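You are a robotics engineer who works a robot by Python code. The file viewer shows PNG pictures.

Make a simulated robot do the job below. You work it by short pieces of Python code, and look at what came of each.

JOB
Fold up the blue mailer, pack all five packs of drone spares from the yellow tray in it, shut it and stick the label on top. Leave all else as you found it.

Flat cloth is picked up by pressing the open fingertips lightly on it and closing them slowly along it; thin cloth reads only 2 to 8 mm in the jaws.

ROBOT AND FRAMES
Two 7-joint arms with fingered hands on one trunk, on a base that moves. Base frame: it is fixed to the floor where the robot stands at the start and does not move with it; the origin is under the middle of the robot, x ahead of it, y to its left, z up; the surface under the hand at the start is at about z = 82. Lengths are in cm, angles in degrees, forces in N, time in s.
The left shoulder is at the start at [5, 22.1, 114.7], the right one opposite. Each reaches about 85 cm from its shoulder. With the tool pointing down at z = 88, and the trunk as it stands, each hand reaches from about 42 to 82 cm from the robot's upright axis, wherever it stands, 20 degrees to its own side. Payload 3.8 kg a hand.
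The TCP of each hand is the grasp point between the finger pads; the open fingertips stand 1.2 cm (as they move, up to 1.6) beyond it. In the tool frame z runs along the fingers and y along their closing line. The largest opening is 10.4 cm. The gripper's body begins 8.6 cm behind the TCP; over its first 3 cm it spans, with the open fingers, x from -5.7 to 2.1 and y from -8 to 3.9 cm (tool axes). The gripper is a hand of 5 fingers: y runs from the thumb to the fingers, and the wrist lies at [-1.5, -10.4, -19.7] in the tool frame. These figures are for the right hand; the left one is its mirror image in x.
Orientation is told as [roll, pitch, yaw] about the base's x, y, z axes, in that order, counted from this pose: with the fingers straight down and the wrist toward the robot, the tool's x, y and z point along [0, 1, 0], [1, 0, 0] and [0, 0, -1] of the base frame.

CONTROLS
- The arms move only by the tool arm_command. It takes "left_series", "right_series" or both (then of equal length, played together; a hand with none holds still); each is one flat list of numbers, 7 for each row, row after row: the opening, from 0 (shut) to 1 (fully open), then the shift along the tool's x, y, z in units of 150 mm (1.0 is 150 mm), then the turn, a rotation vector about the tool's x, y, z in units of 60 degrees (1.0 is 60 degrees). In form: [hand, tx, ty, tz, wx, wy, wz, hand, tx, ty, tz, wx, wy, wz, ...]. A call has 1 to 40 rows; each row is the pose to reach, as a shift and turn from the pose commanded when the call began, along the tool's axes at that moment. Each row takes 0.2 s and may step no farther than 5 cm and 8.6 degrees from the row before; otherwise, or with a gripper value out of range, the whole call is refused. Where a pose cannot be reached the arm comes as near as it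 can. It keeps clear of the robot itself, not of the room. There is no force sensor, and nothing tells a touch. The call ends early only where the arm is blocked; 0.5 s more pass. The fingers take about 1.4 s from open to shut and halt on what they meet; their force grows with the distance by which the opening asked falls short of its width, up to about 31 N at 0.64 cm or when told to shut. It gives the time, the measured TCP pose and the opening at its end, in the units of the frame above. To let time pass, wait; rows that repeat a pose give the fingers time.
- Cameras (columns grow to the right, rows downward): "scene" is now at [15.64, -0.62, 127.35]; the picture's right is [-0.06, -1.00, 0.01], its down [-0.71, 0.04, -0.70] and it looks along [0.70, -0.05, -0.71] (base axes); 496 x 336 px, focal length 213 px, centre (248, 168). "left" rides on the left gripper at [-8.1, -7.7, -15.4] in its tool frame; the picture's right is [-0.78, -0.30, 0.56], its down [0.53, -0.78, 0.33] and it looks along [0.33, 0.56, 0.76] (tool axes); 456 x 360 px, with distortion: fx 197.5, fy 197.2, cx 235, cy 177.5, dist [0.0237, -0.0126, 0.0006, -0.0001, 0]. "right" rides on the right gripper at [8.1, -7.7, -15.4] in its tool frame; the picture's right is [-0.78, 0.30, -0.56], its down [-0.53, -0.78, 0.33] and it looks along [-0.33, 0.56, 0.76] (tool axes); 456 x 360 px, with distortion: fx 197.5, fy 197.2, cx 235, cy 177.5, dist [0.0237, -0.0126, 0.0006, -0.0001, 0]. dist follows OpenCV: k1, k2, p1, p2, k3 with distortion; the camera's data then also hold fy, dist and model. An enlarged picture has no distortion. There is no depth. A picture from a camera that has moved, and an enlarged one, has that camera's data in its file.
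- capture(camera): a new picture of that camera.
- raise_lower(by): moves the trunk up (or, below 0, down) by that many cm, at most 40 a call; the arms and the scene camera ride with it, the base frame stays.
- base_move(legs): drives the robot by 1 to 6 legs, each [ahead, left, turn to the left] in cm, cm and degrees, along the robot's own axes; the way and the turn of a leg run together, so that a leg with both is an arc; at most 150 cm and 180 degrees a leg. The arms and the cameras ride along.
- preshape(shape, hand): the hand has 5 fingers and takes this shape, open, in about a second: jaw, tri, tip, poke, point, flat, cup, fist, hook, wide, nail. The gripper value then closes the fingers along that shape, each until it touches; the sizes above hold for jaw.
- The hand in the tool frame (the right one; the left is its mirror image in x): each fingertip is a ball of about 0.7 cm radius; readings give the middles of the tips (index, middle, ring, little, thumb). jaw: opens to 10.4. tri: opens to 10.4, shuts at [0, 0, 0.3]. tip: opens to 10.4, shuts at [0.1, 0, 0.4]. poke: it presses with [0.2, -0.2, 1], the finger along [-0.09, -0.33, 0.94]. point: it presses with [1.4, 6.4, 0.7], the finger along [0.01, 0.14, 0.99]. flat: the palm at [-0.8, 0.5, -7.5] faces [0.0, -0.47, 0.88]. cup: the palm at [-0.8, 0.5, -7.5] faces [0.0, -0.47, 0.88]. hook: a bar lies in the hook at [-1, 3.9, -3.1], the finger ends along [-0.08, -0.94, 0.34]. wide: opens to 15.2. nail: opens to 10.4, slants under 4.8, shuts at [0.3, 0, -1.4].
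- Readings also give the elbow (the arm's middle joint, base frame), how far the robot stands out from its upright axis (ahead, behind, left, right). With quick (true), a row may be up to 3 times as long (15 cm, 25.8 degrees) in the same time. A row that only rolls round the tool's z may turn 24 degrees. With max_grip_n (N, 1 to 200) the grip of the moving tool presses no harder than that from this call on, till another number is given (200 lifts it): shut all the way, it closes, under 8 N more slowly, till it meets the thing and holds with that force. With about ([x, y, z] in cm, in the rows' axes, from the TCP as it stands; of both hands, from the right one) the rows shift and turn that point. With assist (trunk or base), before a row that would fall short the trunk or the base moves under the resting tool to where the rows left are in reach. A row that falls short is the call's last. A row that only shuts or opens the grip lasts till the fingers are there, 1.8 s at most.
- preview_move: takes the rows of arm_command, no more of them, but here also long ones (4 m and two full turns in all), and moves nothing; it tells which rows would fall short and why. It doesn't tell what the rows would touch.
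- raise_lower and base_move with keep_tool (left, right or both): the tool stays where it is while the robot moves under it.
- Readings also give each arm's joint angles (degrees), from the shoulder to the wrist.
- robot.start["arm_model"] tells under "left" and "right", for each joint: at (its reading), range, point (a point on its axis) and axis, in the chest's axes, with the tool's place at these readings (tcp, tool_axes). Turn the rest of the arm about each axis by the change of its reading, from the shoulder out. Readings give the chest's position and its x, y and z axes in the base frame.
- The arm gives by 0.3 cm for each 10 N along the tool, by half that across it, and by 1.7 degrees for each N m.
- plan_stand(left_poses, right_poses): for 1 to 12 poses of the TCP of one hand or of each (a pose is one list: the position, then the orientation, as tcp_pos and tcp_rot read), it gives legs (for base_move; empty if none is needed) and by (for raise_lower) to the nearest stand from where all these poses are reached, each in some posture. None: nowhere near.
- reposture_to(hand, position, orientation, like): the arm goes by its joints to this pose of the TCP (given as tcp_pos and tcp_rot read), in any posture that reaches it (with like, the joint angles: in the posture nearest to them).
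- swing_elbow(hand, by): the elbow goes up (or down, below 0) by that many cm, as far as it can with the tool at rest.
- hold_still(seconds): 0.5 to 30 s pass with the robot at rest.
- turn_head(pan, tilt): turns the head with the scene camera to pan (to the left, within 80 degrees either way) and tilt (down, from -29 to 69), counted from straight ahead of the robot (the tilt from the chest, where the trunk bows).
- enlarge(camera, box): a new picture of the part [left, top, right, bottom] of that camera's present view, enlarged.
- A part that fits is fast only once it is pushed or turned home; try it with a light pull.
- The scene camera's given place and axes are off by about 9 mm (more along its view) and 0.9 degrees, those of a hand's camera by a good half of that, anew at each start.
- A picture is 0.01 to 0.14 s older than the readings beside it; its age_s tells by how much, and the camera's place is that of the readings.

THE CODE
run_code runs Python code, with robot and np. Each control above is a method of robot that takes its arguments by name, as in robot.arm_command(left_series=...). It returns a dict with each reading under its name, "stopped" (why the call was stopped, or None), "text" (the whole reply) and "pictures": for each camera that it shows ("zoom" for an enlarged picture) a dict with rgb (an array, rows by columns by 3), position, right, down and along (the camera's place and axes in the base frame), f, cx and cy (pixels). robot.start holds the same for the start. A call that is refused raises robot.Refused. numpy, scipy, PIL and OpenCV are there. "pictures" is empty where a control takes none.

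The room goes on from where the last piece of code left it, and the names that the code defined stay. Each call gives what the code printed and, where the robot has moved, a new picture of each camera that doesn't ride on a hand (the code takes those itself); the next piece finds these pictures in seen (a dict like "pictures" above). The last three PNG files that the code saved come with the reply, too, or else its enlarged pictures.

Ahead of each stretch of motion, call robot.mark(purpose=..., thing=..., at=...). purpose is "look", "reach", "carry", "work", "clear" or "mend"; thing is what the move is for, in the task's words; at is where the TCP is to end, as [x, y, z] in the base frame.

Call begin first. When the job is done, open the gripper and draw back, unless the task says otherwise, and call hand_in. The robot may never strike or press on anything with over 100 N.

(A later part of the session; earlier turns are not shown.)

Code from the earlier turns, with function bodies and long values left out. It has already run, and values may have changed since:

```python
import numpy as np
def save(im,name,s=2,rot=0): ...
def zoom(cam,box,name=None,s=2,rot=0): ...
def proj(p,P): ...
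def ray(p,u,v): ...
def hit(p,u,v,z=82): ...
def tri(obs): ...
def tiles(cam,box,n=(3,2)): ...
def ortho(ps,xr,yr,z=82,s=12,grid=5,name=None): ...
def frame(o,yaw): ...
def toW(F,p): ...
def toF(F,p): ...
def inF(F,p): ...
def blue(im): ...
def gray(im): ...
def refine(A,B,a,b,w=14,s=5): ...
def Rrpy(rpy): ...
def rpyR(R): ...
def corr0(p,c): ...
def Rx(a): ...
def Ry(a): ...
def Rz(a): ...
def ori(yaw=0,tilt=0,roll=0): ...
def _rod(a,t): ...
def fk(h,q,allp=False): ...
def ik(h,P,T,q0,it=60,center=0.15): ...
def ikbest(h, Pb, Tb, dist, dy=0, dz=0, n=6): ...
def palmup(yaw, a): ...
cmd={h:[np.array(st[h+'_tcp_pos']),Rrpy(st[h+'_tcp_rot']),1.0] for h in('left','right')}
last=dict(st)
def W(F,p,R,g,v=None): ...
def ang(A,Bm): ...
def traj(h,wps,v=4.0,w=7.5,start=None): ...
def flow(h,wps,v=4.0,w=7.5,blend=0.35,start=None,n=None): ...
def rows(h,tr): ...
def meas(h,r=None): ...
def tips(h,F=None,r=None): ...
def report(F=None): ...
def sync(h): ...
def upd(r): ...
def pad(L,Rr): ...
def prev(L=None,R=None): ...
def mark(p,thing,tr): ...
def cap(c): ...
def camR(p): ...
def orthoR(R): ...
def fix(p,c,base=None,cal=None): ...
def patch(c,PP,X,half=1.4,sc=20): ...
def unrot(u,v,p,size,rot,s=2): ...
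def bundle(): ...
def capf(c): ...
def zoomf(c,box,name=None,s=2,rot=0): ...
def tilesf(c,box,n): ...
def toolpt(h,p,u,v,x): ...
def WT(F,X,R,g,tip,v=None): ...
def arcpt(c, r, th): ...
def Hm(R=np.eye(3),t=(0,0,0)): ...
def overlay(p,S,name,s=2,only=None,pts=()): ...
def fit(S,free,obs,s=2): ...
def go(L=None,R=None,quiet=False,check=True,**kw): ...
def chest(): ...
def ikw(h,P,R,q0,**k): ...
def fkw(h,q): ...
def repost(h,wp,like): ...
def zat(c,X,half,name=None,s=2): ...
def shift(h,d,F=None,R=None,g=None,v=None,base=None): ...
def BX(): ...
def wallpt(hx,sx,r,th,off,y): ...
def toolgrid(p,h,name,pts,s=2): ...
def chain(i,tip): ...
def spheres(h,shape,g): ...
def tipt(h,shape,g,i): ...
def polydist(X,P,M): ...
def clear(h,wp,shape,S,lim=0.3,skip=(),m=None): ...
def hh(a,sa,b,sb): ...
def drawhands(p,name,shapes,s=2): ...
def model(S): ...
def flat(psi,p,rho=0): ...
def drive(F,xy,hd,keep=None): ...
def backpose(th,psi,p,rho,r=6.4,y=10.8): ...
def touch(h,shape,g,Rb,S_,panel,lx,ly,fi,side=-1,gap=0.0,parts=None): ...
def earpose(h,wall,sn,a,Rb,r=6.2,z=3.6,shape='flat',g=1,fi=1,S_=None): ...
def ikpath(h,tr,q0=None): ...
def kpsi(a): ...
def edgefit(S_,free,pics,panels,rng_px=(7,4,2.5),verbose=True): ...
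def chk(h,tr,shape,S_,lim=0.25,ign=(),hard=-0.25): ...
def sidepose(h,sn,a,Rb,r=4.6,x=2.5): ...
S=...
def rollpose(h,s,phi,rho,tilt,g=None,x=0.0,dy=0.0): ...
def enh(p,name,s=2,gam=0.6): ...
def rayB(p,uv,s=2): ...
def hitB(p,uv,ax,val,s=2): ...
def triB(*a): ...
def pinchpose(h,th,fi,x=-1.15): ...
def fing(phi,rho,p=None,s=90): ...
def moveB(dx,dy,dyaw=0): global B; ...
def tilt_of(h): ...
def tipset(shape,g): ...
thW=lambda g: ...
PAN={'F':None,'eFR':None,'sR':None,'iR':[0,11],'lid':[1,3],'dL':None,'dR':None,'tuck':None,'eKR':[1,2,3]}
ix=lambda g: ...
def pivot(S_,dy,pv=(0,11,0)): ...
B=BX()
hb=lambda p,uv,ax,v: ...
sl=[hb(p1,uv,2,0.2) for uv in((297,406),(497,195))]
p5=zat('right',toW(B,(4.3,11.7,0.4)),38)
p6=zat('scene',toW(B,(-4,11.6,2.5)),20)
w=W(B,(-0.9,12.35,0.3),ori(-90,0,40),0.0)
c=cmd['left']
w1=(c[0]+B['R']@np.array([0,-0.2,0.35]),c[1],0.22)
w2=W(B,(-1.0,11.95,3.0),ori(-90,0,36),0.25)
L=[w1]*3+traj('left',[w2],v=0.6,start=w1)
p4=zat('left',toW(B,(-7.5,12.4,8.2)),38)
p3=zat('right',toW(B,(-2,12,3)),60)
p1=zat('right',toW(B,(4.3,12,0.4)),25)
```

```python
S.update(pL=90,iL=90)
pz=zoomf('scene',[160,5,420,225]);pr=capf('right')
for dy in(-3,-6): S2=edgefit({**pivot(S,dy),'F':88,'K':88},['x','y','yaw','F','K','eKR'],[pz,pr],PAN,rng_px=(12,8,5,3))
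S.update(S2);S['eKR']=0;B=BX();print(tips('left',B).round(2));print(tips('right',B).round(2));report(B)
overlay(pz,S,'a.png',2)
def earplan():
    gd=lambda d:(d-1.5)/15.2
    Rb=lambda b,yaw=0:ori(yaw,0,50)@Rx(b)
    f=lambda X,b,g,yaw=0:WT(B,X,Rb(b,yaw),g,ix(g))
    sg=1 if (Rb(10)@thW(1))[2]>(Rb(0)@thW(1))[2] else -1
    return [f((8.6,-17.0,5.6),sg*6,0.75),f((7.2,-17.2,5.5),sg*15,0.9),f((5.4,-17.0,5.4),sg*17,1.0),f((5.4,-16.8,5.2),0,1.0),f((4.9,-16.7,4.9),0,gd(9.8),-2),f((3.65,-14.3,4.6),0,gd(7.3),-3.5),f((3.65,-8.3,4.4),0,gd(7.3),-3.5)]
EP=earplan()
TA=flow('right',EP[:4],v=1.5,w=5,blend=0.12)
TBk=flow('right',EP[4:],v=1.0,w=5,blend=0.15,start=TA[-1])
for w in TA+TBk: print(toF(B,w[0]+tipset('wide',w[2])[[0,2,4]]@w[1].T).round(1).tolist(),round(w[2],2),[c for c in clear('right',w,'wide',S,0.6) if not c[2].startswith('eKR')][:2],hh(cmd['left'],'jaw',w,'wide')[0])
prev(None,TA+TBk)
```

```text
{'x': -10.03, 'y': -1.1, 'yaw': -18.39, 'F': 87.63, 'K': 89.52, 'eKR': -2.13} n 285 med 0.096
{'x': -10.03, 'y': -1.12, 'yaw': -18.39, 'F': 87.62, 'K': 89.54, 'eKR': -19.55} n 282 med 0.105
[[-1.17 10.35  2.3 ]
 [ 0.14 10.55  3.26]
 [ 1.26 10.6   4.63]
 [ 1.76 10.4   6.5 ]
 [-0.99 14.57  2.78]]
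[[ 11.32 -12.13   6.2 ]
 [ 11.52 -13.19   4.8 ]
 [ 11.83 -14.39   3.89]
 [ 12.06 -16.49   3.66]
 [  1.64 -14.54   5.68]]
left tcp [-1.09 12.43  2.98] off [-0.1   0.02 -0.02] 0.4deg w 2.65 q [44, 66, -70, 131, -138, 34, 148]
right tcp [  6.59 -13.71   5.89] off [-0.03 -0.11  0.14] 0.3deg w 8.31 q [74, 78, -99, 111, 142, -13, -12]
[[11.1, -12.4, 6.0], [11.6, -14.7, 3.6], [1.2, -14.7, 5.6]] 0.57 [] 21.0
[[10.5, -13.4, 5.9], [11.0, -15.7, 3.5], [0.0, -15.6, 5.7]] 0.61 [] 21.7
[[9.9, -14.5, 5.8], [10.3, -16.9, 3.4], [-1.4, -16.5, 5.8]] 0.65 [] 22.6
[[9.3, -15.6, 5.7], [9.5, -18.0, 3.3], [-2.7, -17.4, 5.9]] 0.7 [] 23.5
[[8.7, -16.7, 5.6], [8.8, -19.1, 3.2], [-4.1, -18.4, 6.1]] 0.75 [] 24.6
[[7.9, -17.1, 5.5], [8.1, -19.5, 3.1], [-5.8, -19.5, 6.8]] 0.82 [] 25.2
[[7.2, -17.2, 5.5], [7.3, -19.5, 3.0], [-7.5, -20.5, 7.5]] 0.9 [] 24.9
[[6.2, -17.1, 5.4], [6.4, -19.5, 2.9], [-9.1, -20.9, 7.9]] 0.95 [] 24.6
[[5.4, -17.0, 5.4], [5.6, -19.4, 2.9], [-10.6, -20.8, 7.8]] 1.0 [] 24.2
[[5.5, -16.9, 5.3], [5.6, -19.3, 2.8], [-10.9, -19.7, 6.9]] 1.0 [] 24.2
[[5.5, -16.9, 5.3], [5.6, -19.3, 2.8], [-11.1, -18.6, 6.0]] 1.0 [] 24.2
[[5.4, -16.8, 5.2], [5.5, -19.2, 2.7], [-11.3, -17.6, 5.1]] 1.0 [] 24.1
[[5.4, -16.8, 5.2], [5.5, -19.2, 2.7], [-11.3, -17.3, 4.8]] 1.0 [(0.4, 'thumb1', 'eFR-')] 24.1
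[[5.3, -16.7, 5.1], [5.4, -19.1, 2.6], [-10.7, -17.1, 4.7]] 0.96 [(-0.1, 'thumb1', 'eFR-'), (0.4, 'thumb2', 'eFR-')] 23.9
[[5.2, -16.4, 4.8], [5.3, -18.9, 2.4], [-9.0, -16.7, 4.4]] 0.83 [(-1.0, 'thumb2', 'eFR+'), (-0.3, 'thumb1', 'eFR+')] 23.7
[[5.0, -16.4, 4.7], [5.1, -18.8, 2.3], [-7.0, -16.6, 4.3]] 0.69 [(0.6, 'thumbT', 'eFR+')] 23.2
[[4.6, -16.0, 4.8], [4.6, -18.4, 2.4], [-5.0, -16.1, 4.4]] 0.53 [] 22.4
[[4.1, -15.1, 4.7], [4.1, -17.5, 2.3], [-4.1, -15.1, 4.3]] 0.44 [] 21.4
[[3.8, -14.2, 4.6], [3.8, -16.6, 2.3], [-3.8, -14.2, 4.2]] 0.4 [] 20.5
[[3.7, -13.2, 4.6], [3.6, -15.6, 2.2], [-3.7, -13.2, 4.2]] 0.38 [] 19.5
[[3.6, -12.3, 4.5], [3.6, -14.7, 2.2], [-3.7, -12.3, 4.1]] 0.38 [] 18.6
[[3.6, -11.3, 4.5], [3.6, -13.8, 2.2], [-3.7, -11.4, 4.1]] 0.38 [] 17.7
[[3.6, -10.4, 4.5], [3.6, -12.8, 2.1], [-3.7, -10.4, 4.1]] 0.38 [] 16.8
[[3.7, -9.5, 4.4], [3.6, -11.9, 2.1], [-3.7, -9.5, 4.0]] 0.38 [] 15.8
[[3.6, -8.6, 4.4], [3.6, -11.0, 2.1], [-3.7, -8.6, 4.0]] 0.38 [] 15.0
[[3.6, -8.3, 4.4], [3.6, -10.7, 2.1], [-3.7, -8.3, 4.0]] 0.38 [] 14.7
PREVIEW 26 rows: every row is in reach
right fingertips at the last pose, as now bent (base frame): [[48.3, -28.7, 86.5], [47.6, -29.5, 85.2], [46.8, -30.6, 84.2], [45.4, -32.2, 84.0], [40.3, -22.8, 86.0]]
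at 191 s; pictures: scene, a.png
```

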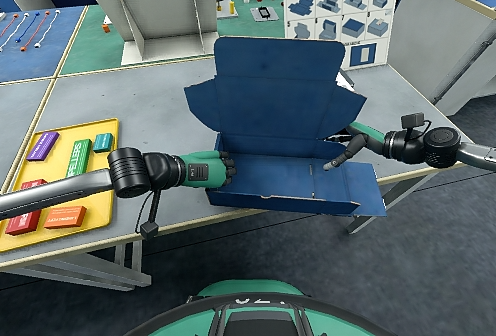

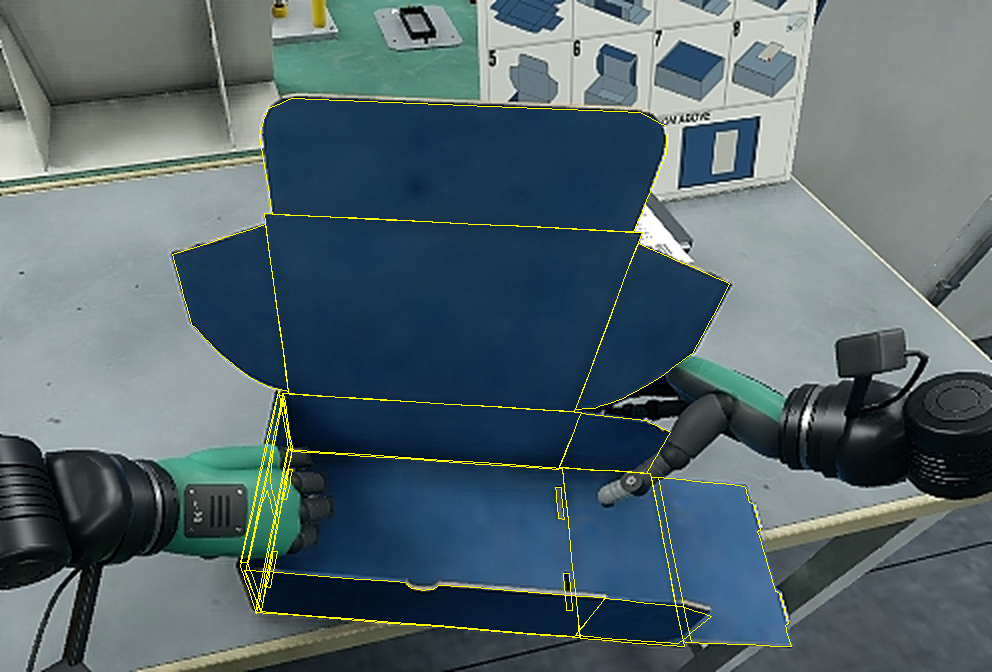

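```python
wl=W(B,(-1.05,12.42,3.0),ori(-90,0,36),0.0)
L=[wl[:3]]*2+traj('left',[shift('left',(0,0,-0.8),B,base=wl)],v=0.4,start=wl[:3])
mark('work','left side wall of the mailer',L);go(L,None,quiet=True)
mark('work','right ears of the mailer',TA);go(None,TA,quiet=True);report(B);print(tips('right',B).round(2))
pz=zoomf('scene',[160,5,420,225]);pr=capf('right')
overlay(pz,S,'a.png',2);overlay(pr,S,'b.png',2)
```

```text
left tcp [-1.29 12.48  2.28] off [-0.24  0.06  0.08] 0.7deg w 0.33 q [46, 66, -72, 129, -132, 32, 141]
right tcp [ -2.86 -16.23   3.96] off [ 0.04 -0.07  0.08] 0.5deg w 15.07 q [110, 98, -148, 130, 154, 2, -34]
[[  5.27 -16.96   5.38]
 [  5.53 -17.99   4.  ]
 [  5.46 -19.38   2.88]
 [  4.83 -21.96   2.9 ]
 [-11.27 -17.33   5.  ]]
at 196 s; pictures: scene, a.png, b.png
```

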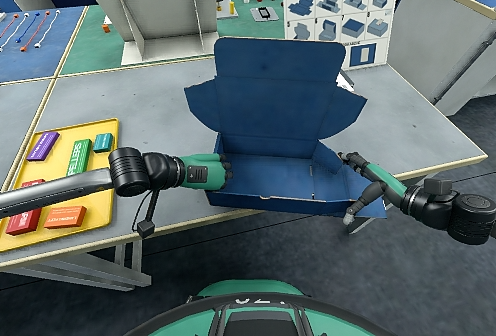

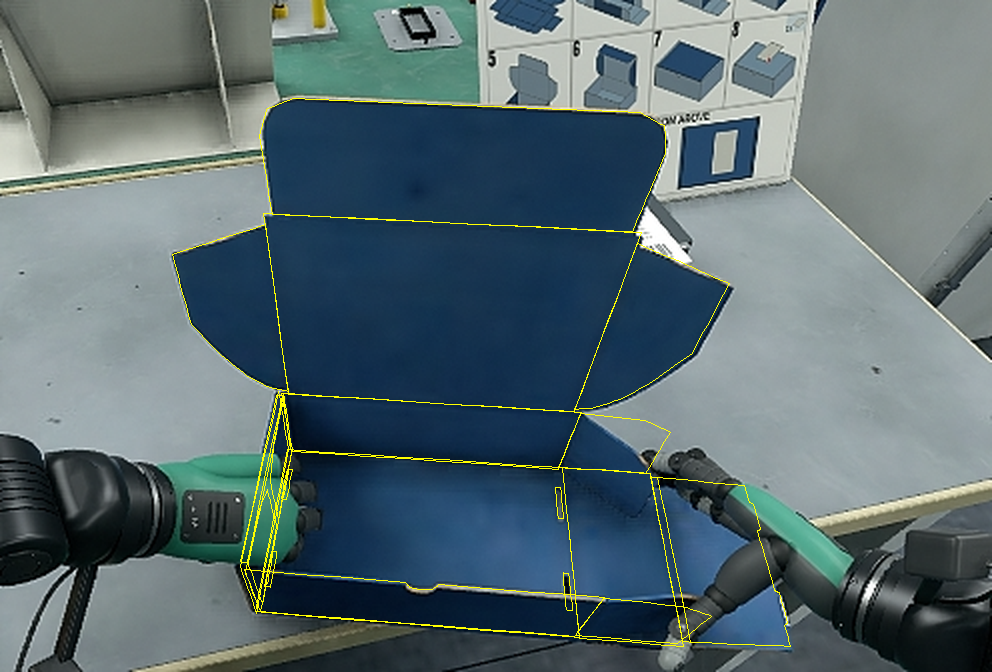

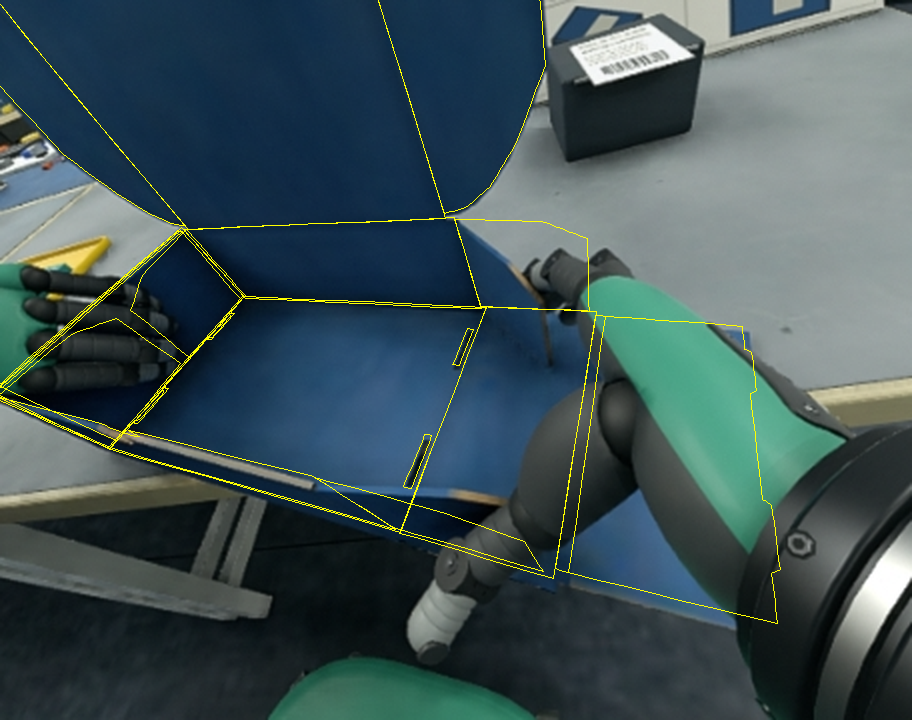

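```python
print(tips('left',B).round(2))
mark('work','right ears of the mailer',TBk);go(None,TBk,quiet=True);report(B);print(tips('right',B).round(2))
pz=zoomf('scene',[160,5,420,225]);pr=capf('right')
Sx={**S,'eKR':137,'eFR':137}
overlay(pz,Sx,'a.png',2);overlay(pr,Sx,'b.png',2)
p3=zat('right',toW(B,(0,12,3)),60);enh(p3,'c.png',1.5)
```

```text
[[-1.38 11.65  1.73]
 [-0.34 11.51  2.6 ]
 [ 0.87 11.46  3.85]
 [ 1.42 11.63  5.79]
 [-1.24 13.48  2.1 ]]
left tcp [-0.97 13.13  2.36] off [0.08 0.71 0.16] 0.9deg w 0.19 q [48, 67, -74, 130, -132, 32, 142]
right tcp [ 0.02 -9.59  4.4 ] off [ 0.   -0.86  0.24] 0.4deg w 14.31 q [90, 80, -128, 131, 153, 21, -20]
[[  7.49 -10.37   5.37]
 [  7.68 -11.54   4.18]
 [  7.15 -12.43   2.84]
 [  6.69 -14.94   2.95]
 [ -7.91 -10.29   4.62]]
at 199 s; pictures: scene, a.png, b.png, c.png
```

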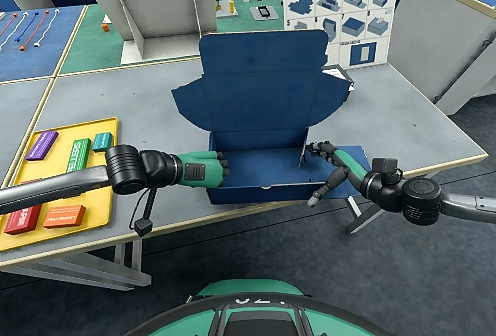

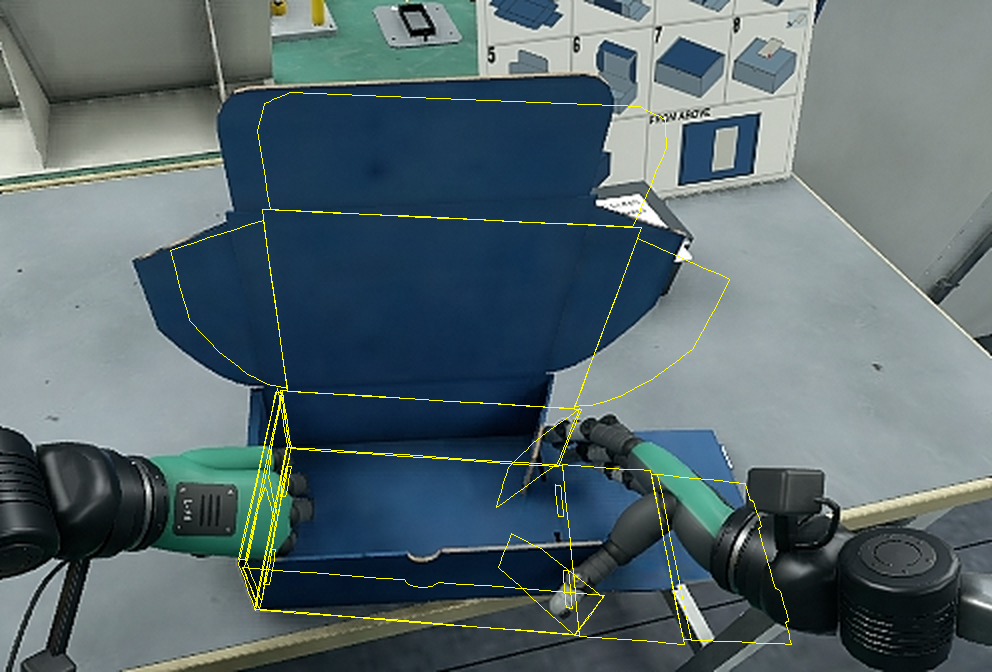

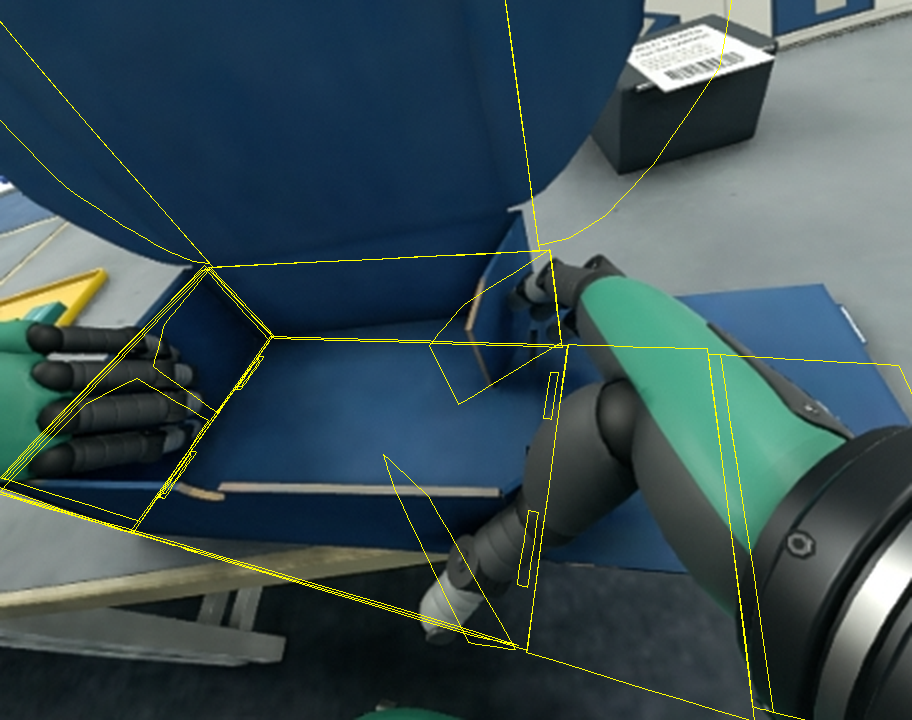

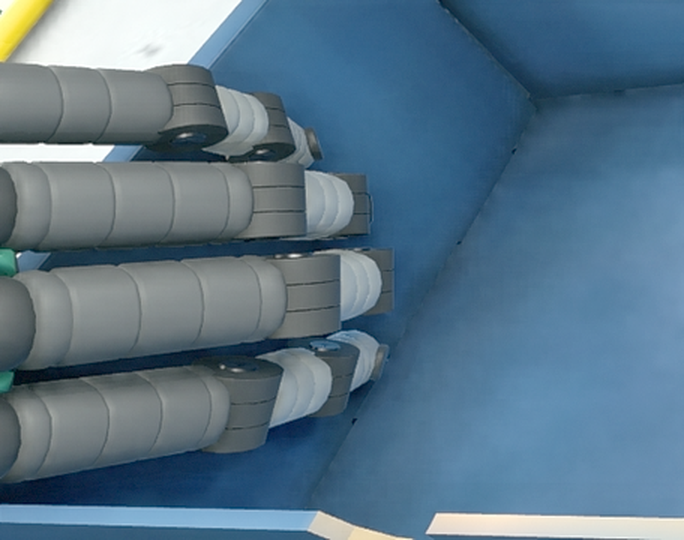

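```python
PAN2={'F':None,'sR':None,'iR':[0,11],'lid':[1,3],'dL':None,'dR':None,'tuck':None}
for dy in(7,9):
    Sg=pivot(S,dy);Sg['y']+=0.8
    S2=edgefit(Sg,['x','y','yaw','F','K'],[pz,pr],PAN2,rng_px=(12,8,5,3))
Sx={**S2,'eKR':100,'eFR':70}
overlay(pz,Sx,'a.png',2)
S.update(Sx);B=BX();print(tips('right',B).round(2));print(tips('left',B).round(2));report(B)
p3=zat('scene',toW(B,(0,-13,5)),50);enh(p3,'b.png',2)
p4=zat('left',toW(B,(-3,-12,5)),60);enh(p4,'c.png',2)
```

```text
{'x': -8.1, 'y': -0.43, 'yaw': -10.4, 'F': 90.86, 'K': 89.71} n 281 med 0.096
{'x': -8.1, 'y': -0.42, 'yaw': -10.42, 'F': 90.91, 'K': 89.69} n 282 med 0.096
[[  4.2  -12.35   5.37]
 [  4.23 -13.53   4.18]
 [  3.58 -14.34   2.84]
 [  2.78 -16.76   2.95]
 [-11.03 -10.13   4.62]]
[[-1.48 11.35  1.46]
 [ 0.07 11.31  2.71]
 [ 1.11 11.35  4.07]
 [ 1.59 11.22  5.89]
 [-0.88 13.2   2.02]]
left tcp [-0.91 12.1   2.36] off [0.18 0.69 0.16] 0.9deg w 0.19 q [48, 67, -74, 130, -132, 32, 142]
right tcp [ -3.08 -10.54   4.4 ] off [-0.12 -0.85  0.24] 0.4deg w 14.31 q [90, 80, -128, 131, 153, 21, -20]
at 199 s; pictures: a.png, b.png, c.png
```

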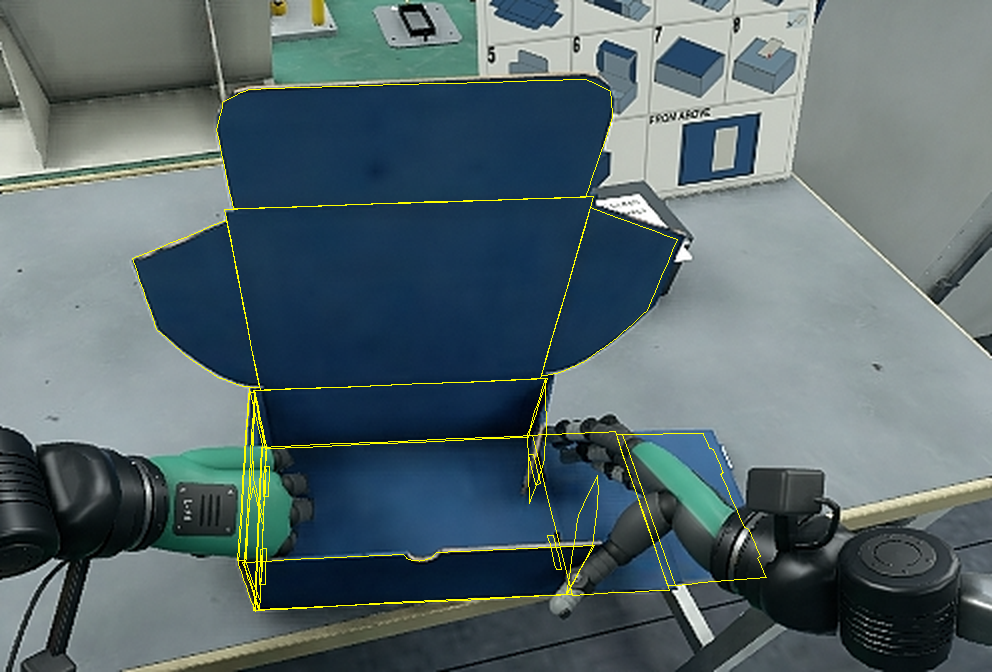

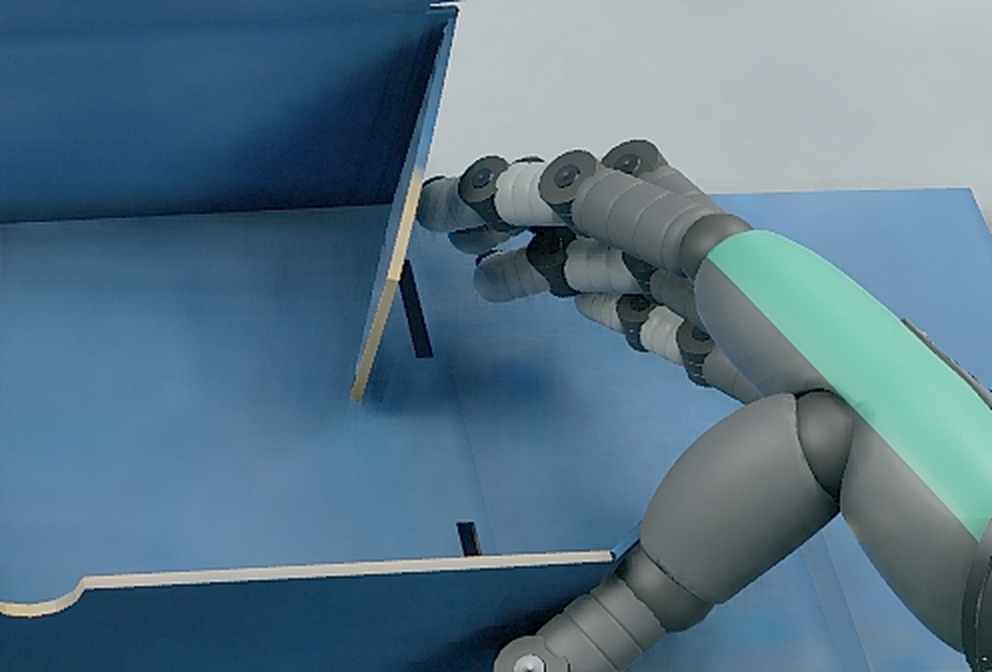

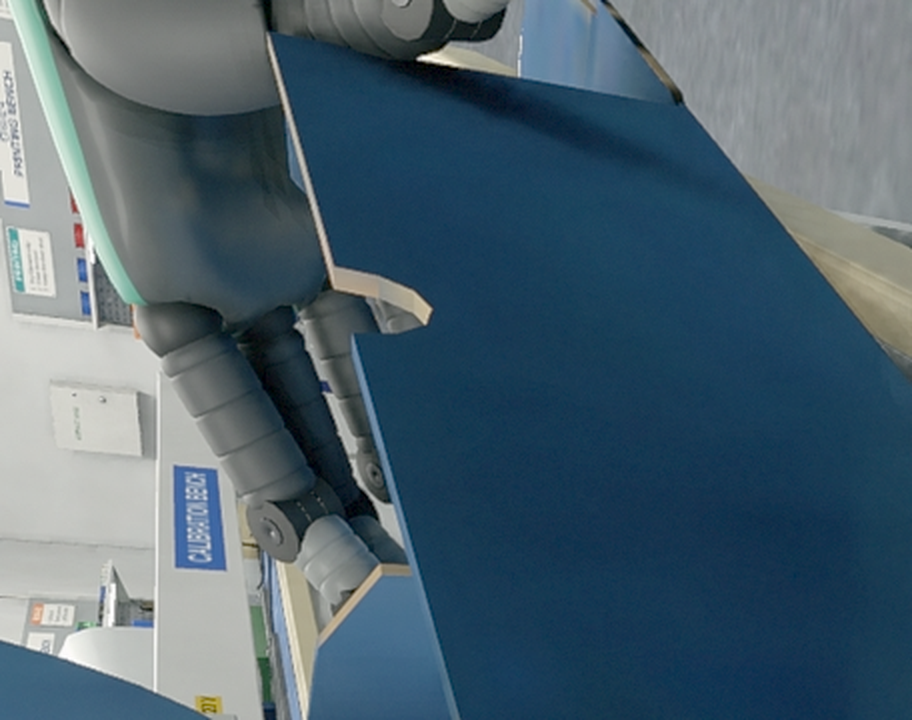

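```python
gE=(8.4-1.5)/15.2
f=lambda X,g,yaw=-3:WT(B,X,ori(yaw,0,50),g,ix(g))
T=flow('right',[f((4.3,-16.0,5.6),0.95,4),f((3.6,-19.0,5.8),0.8,0),f((1.9,-21.3,5.6),gE)],v=1.6,w=4,blend=0.2)
T+=[T[-1]]*2
for w in T: print(toF(B,w[0]+tipset('wide',w[2])[[0,4]]@w[1].T).round(1).tolist(),round(w[2],2))
L=flow('left',[W(B,(-0.95,12.25,1.6),ori(-90,0,36),0.0)],v=0.4,w=3)
mark('mend','right ears of the mailer',T);go(L,T,quiet=True);report(B);print(tips('right',B).round(2))
pz=zoomf('scene',[160,5,420,225]);pr=capf('right')
Sx={**S,'eKR':62,'eFR':30}
PAN3={**PAN2,'eFR':[1,2,3],'eKR':[1,2,3]}
S2=edgefit(Sx,['x','y','yaw','F','K'],[pz,pr],PAN2,rng_px=(12,8,5,3))
overlay(pz,S2,'a.png',2);overlay(pr,S2,'b.png',2)
p3=zat('scene',toW(B,(0,-15,5)),50);enh(p3,'c.png',2)
```

```text
[[1.0, -10.2, 4.4], [-6.9, -9.3, 4.0]] 0.42
[[1.7, -11.5, 4.5], [-8.0, -10.7, 4.1]] 0.54
[[2.5, -12.7, 4.6], [-9.1, -12.4, 4.2]] 0.66
[[3.3, -14.1, 4.9], [-10.2, -14.5, 4.5]] 0.79
[[3.8, -15.5, 5.3], [-11.0, -16.5, 4.9]] 0.88
[[4.0, -17.0, 5.6], [-11.0, -18.0, 5.2]] 0.89
[[3.6, -18.3, 5.6], [-10.2, -18.9, 5.2]] 0.81
[[3.0, -19.5, 5.6], [-8.8, -19.8, 5.2]] 0.68
[[2.2, -20.8, 5.6], [-7.2, -20.9, 5.2]] 0.52
[[1.9, -21.3, 5.6], [-6.5, -21.3, 5.2]] 0.45
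[[1.9, -21.3, 5.6], [-6.5, -21.3, 5.2]] 0.45
[[1.9, -21.3, 5.6], [-6.5, -21.3, 5.2]] 0.45
left tcp [-1.07 12.04  2.18] off [-0.12 -0.21  0.58] 0.8deg w 0.3 q [39, 65, -67, 131, -146, 35, 155]
right tcp [ -2.3  -21.85   5.45] off [-0.02 -0.13  0.1 ] 0.4deg w 6.79 q [77, 93, -108, 117, 165, -13, -38]
[[  1.89 -21.36   5.65]
 [  1.84 -22.43   4.36]
 [  1.77 -23.79   3.41]
 [  1.82 -25.81   3.05]
 [ -6.45 -21.37   5.26]]
{'x': -7.92, 'y': -0.7, 'yaw': -9.18, 'F': 90.79, 'K': 89.87} n 275 med 0.096
at 202 s; pictures: scene, a.png, b.png, c.png
```

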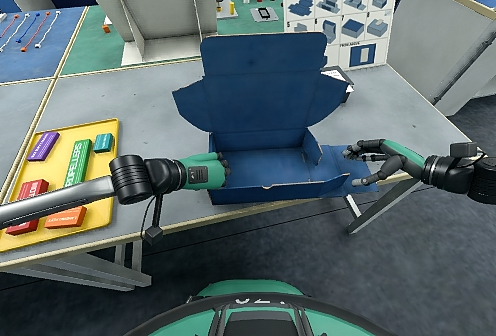

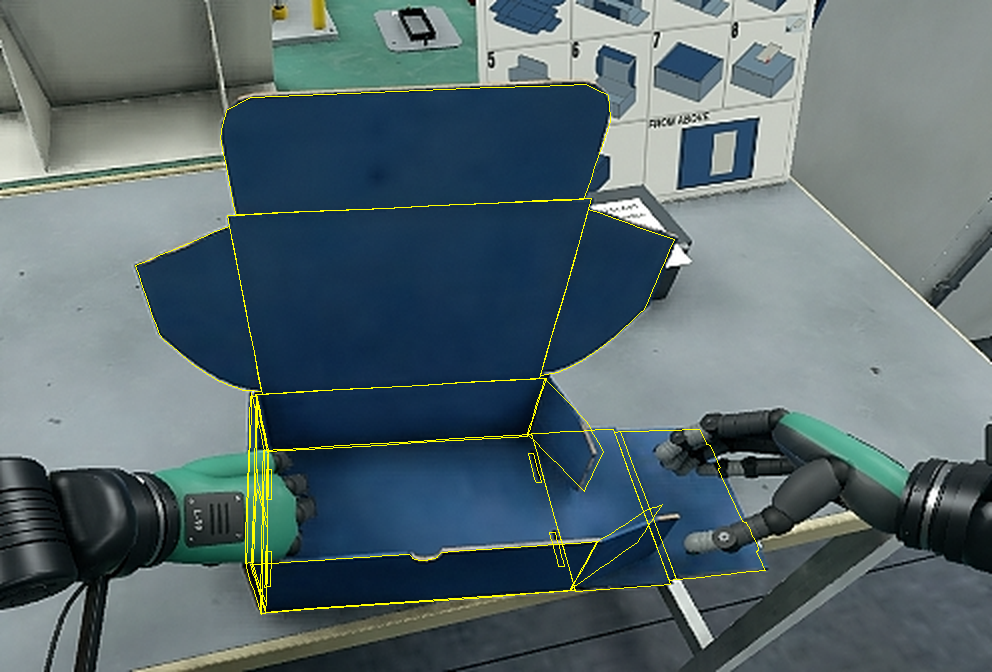

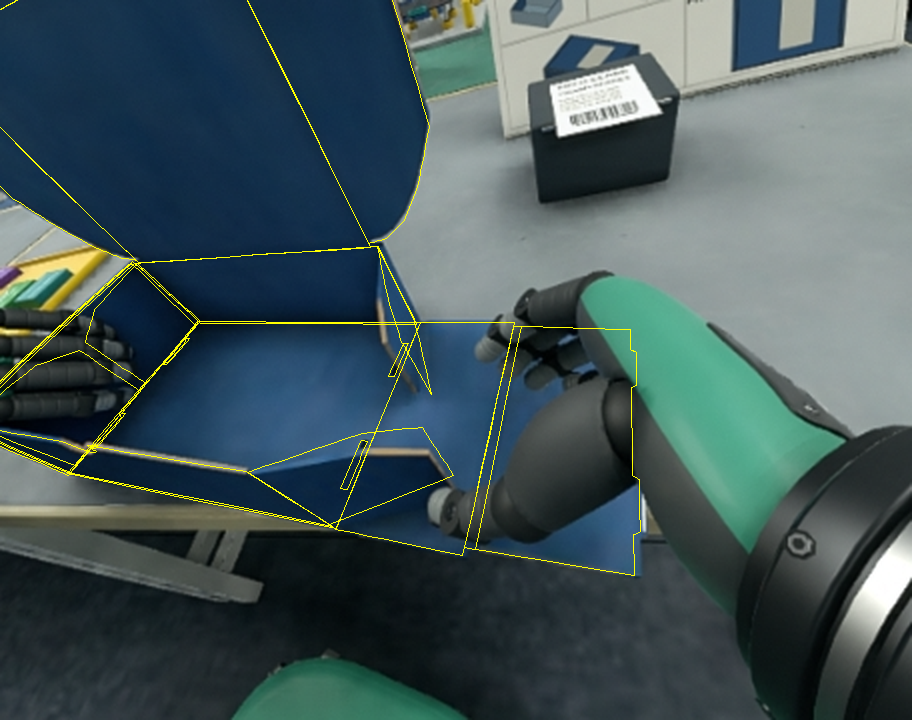

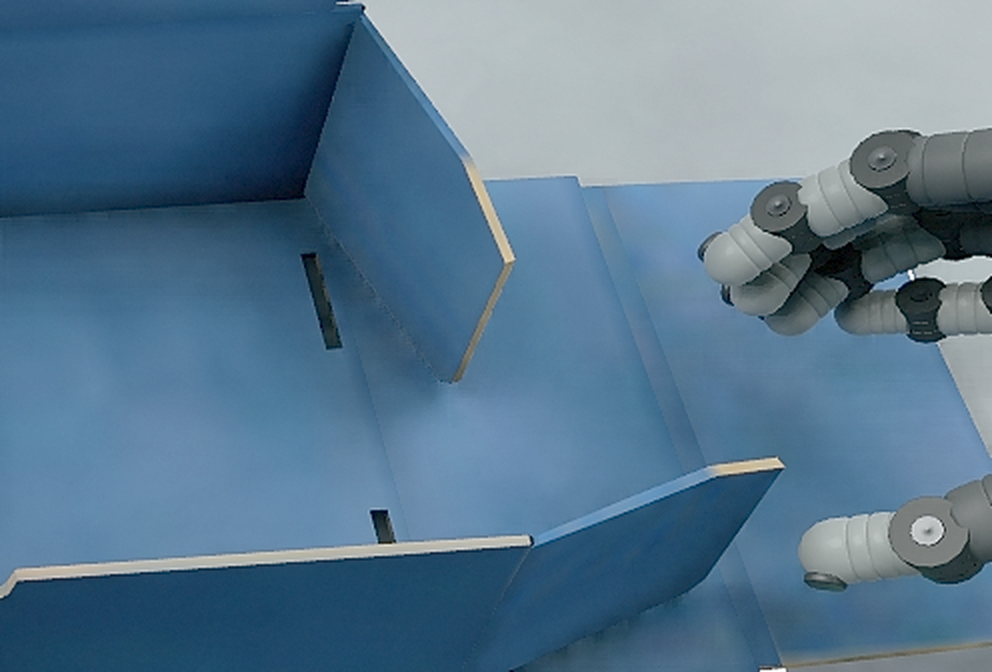

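```python
S.update(S2);S.update(eFR=20,eKR=67);B=BX();print(tips('right',B).round(2))
th_t=np.array(last['right_fingertips'])[4]
ft=lambda X,yaw=-3:WT(B,X,ori(yaw,0,50),gE,th_t)
T=flow('right',[ft((-7.2,-18.6,4.9)),ft((-5.5,-17.3,4.7)),ft((-4.2,-15.4,4.5)),ft((-4.2,-9.1,4.2))],v=1.2,w=4,blend=0.12)
for w in T: print(toF(B,w[0]+np.array(last['right_fingertips'])[[0,2,4]]@w[1].T).round(1).tolist(),round(w[2],2))
mark('work','right ears of the mailer',T);go(None,T,quiet=True);report(B);print(tips('right',B).round(2))
pz=zoomf('scene',[160,5,420,225]);pr=capf('right')
Sx={**S,'eKR':138,'eFR':138}
overlay(pz,Sx,'a.png',2);overlay(pr,Sx,'b.png',2)
p3=zat('scene',toW(B,(0,-11,5)),50);overlay(p3,Sx,'c.png',2)
```

```text
[[  1.2  -21.15   5.65]
 [  1.13 -22.22   4.36]
 [  1.03 -23.57   3.41]
 [  1.04 -25.59   3.05]
 [ -7.13 -20.98   5.26]]
[[1.2, -20.6, 5.5], [1.1, -23.0, 3.3], [-7.1, -20.5, 5.1]] 0.45
[[1.2, -19.5, 5.4], [1.0, -22.0, 3.1], [-7.2, -19.5, 5.0]] 0.45
[[1.5, -18.5, 5.3], [1.3, -20.9, 3.0], [-6.9, -18.5, 4.9]] 0.45
[[2.3, -17.7, 5.1], [2.1, -20.1, 2.9], [-6.1, -17.7, 4.8]] 0.45
[[3.0, -16.9, 5.0], [2.9, -19.3, 2.8], [-5.3, -16.9, 4.7]] 0.45
[[3.7, -16.0, 4.9], [3.6, -18.4, 2.7], [-4.6, -16.0, 4.6]] 0.45
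[[4.1, -14.9, 4.9], [4.0, -17.4, 2.6], [-4.3, -15.0, 4.5]] 0.45
[[4.1, -13.8, 4.8], [4.0, -16.2, 2.6], [-4.2, -13.9, 4.4]] 0.45
[[4.1, -12.7, 4.8], [4.0, -15.1, 2.5], [-4.2, -12.7, 4.4]] 0.45
[[4.1, -11.6, 4.7], [4.0, -14.0, 2.5], [-4.2, -11.6, 4.3]] 0.45
[[4.1, -10.4, 4.6], [4.0, -12.9, 2.4], [-4.2, -10.5, 4.3]] 0.45
[[4.1, -9.4, 4.6], [4.0, -11.8, 2.4], [-4.2, -9.5, 4.2]] 0.45
[[4.1, -9.0, 4.6], [4.0, -11.5, 2.3], [-4.2, -9.1, 4.2]] 0.45
left tcp [-1.03 12.33  2.18] off [-0.13 -0.19  0.58] 0.8deg w 0.3 q [39, 65, -67, 131, -146, 35, 155]
right tcp [-0.17 -9.64  4.42] off [-0.12 -0.09  0.03] 0.7deg w 5.82 q [95, 72, -129, 121, 145, 9, -10]
[[  3.55  -9.13   4.67]
 [  3.76 -10.3    3.39]
 [  3.9  -11.6    2.39]
 [  3.94 -13.62   2.04]
 [ -3.54  -9.16   4.2 ]]
at 206 s; pictures: scene, a.png, b.png, c.png
```

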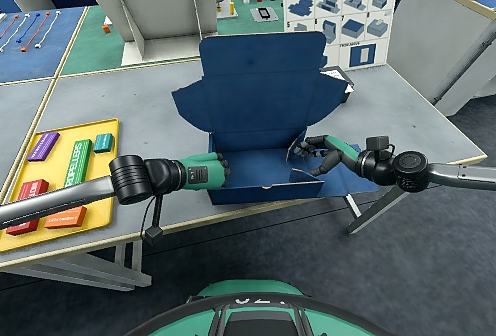

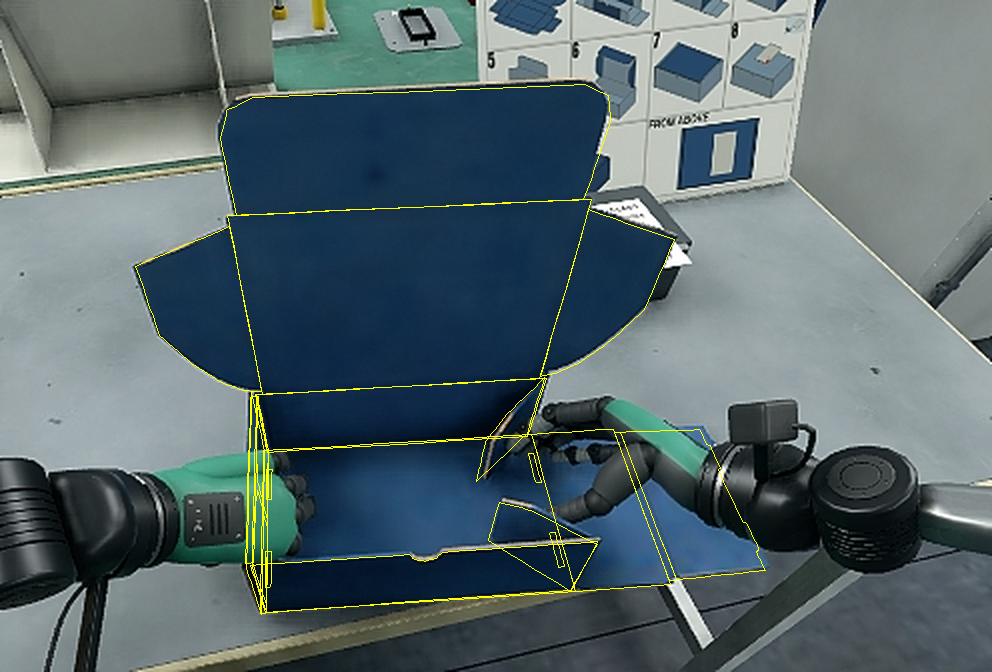

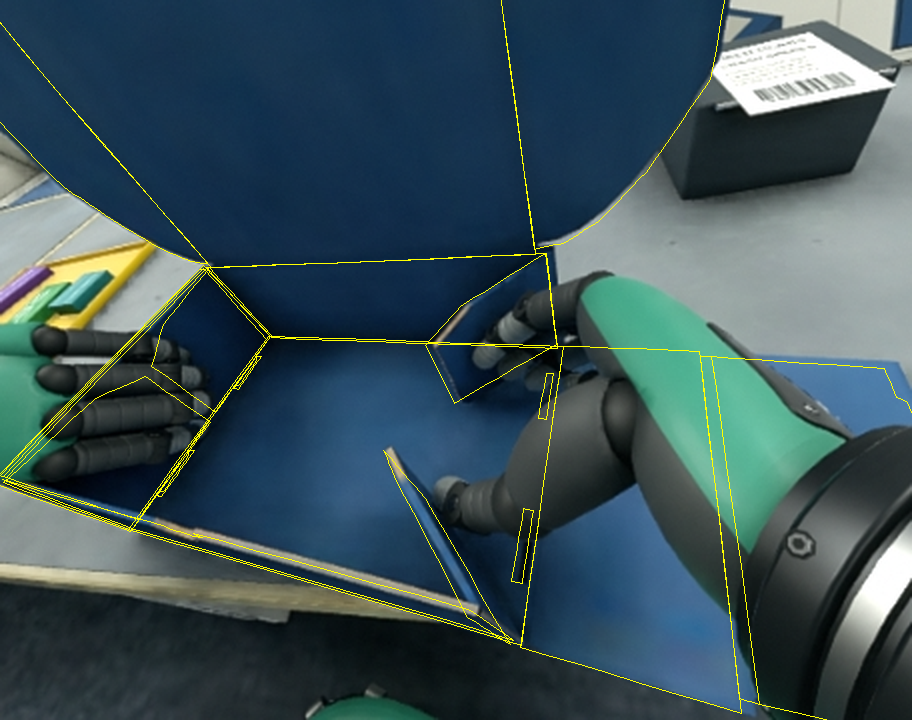

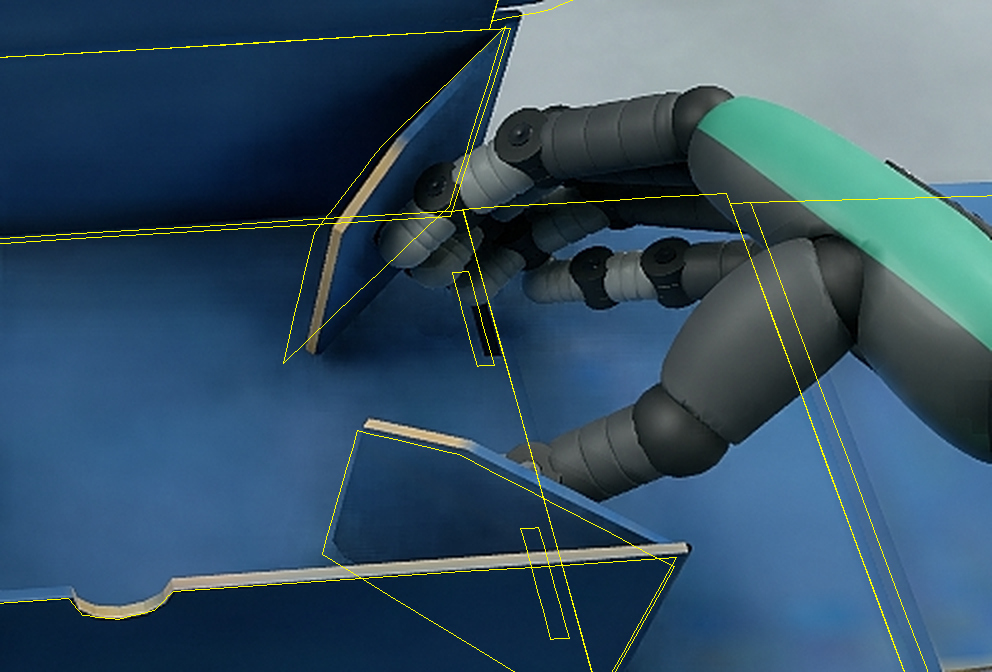

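```python
T=flow('right',[ft((-4.2,-17,4.8)),W(B,(-3,-27,7.5),ori(25,12,38),gE)],v=3,w=6,blend=0.3)
chk('right',T[4:],'wide',{**S,'eFR':88,'eKR':88},0.6)
mark('clear','right ears of the mailer',T);go(None,T,quiet=True);report(B)
pz=zoomf('scene',[160,5,420,225]);pr=capf('right')
Sx={**S,'eKR':90,'eFR':90}
S2=edgefit(Sx,['x','y','yaw','F','K'],[pz,pr],PAN2,rng_px=(8,5,3))
overlay(pr,S2,'b.png',2)
p3=zat('scene',toW(B,(0,-12,5)),45);enh(p3,'a.png',2);overlay(p3,S2,'c.png',2)
```

```text
right 5 rows; close: []
left tcp [-1.04 12.32  2.17] off [-0.13 -0.2   0.57] 0.8deg w 0.3 q [39, 65, -67, 131, -146, 35, 155]
right tcp [ -3.11 -27.1    7.6 ] off [-0.11 -0.1   0.1 ] 0.5deg w 6.72 q [66, 93, -89, 105, 157, -36, -50]
{'x': -7.91, 'y': -0.75, 'yaw': -9.12, 'F': 90.26, 'K': 90.08} n 305 med 0.077
at 208 s; pictures: scene, b.png, a.png, c.png
```

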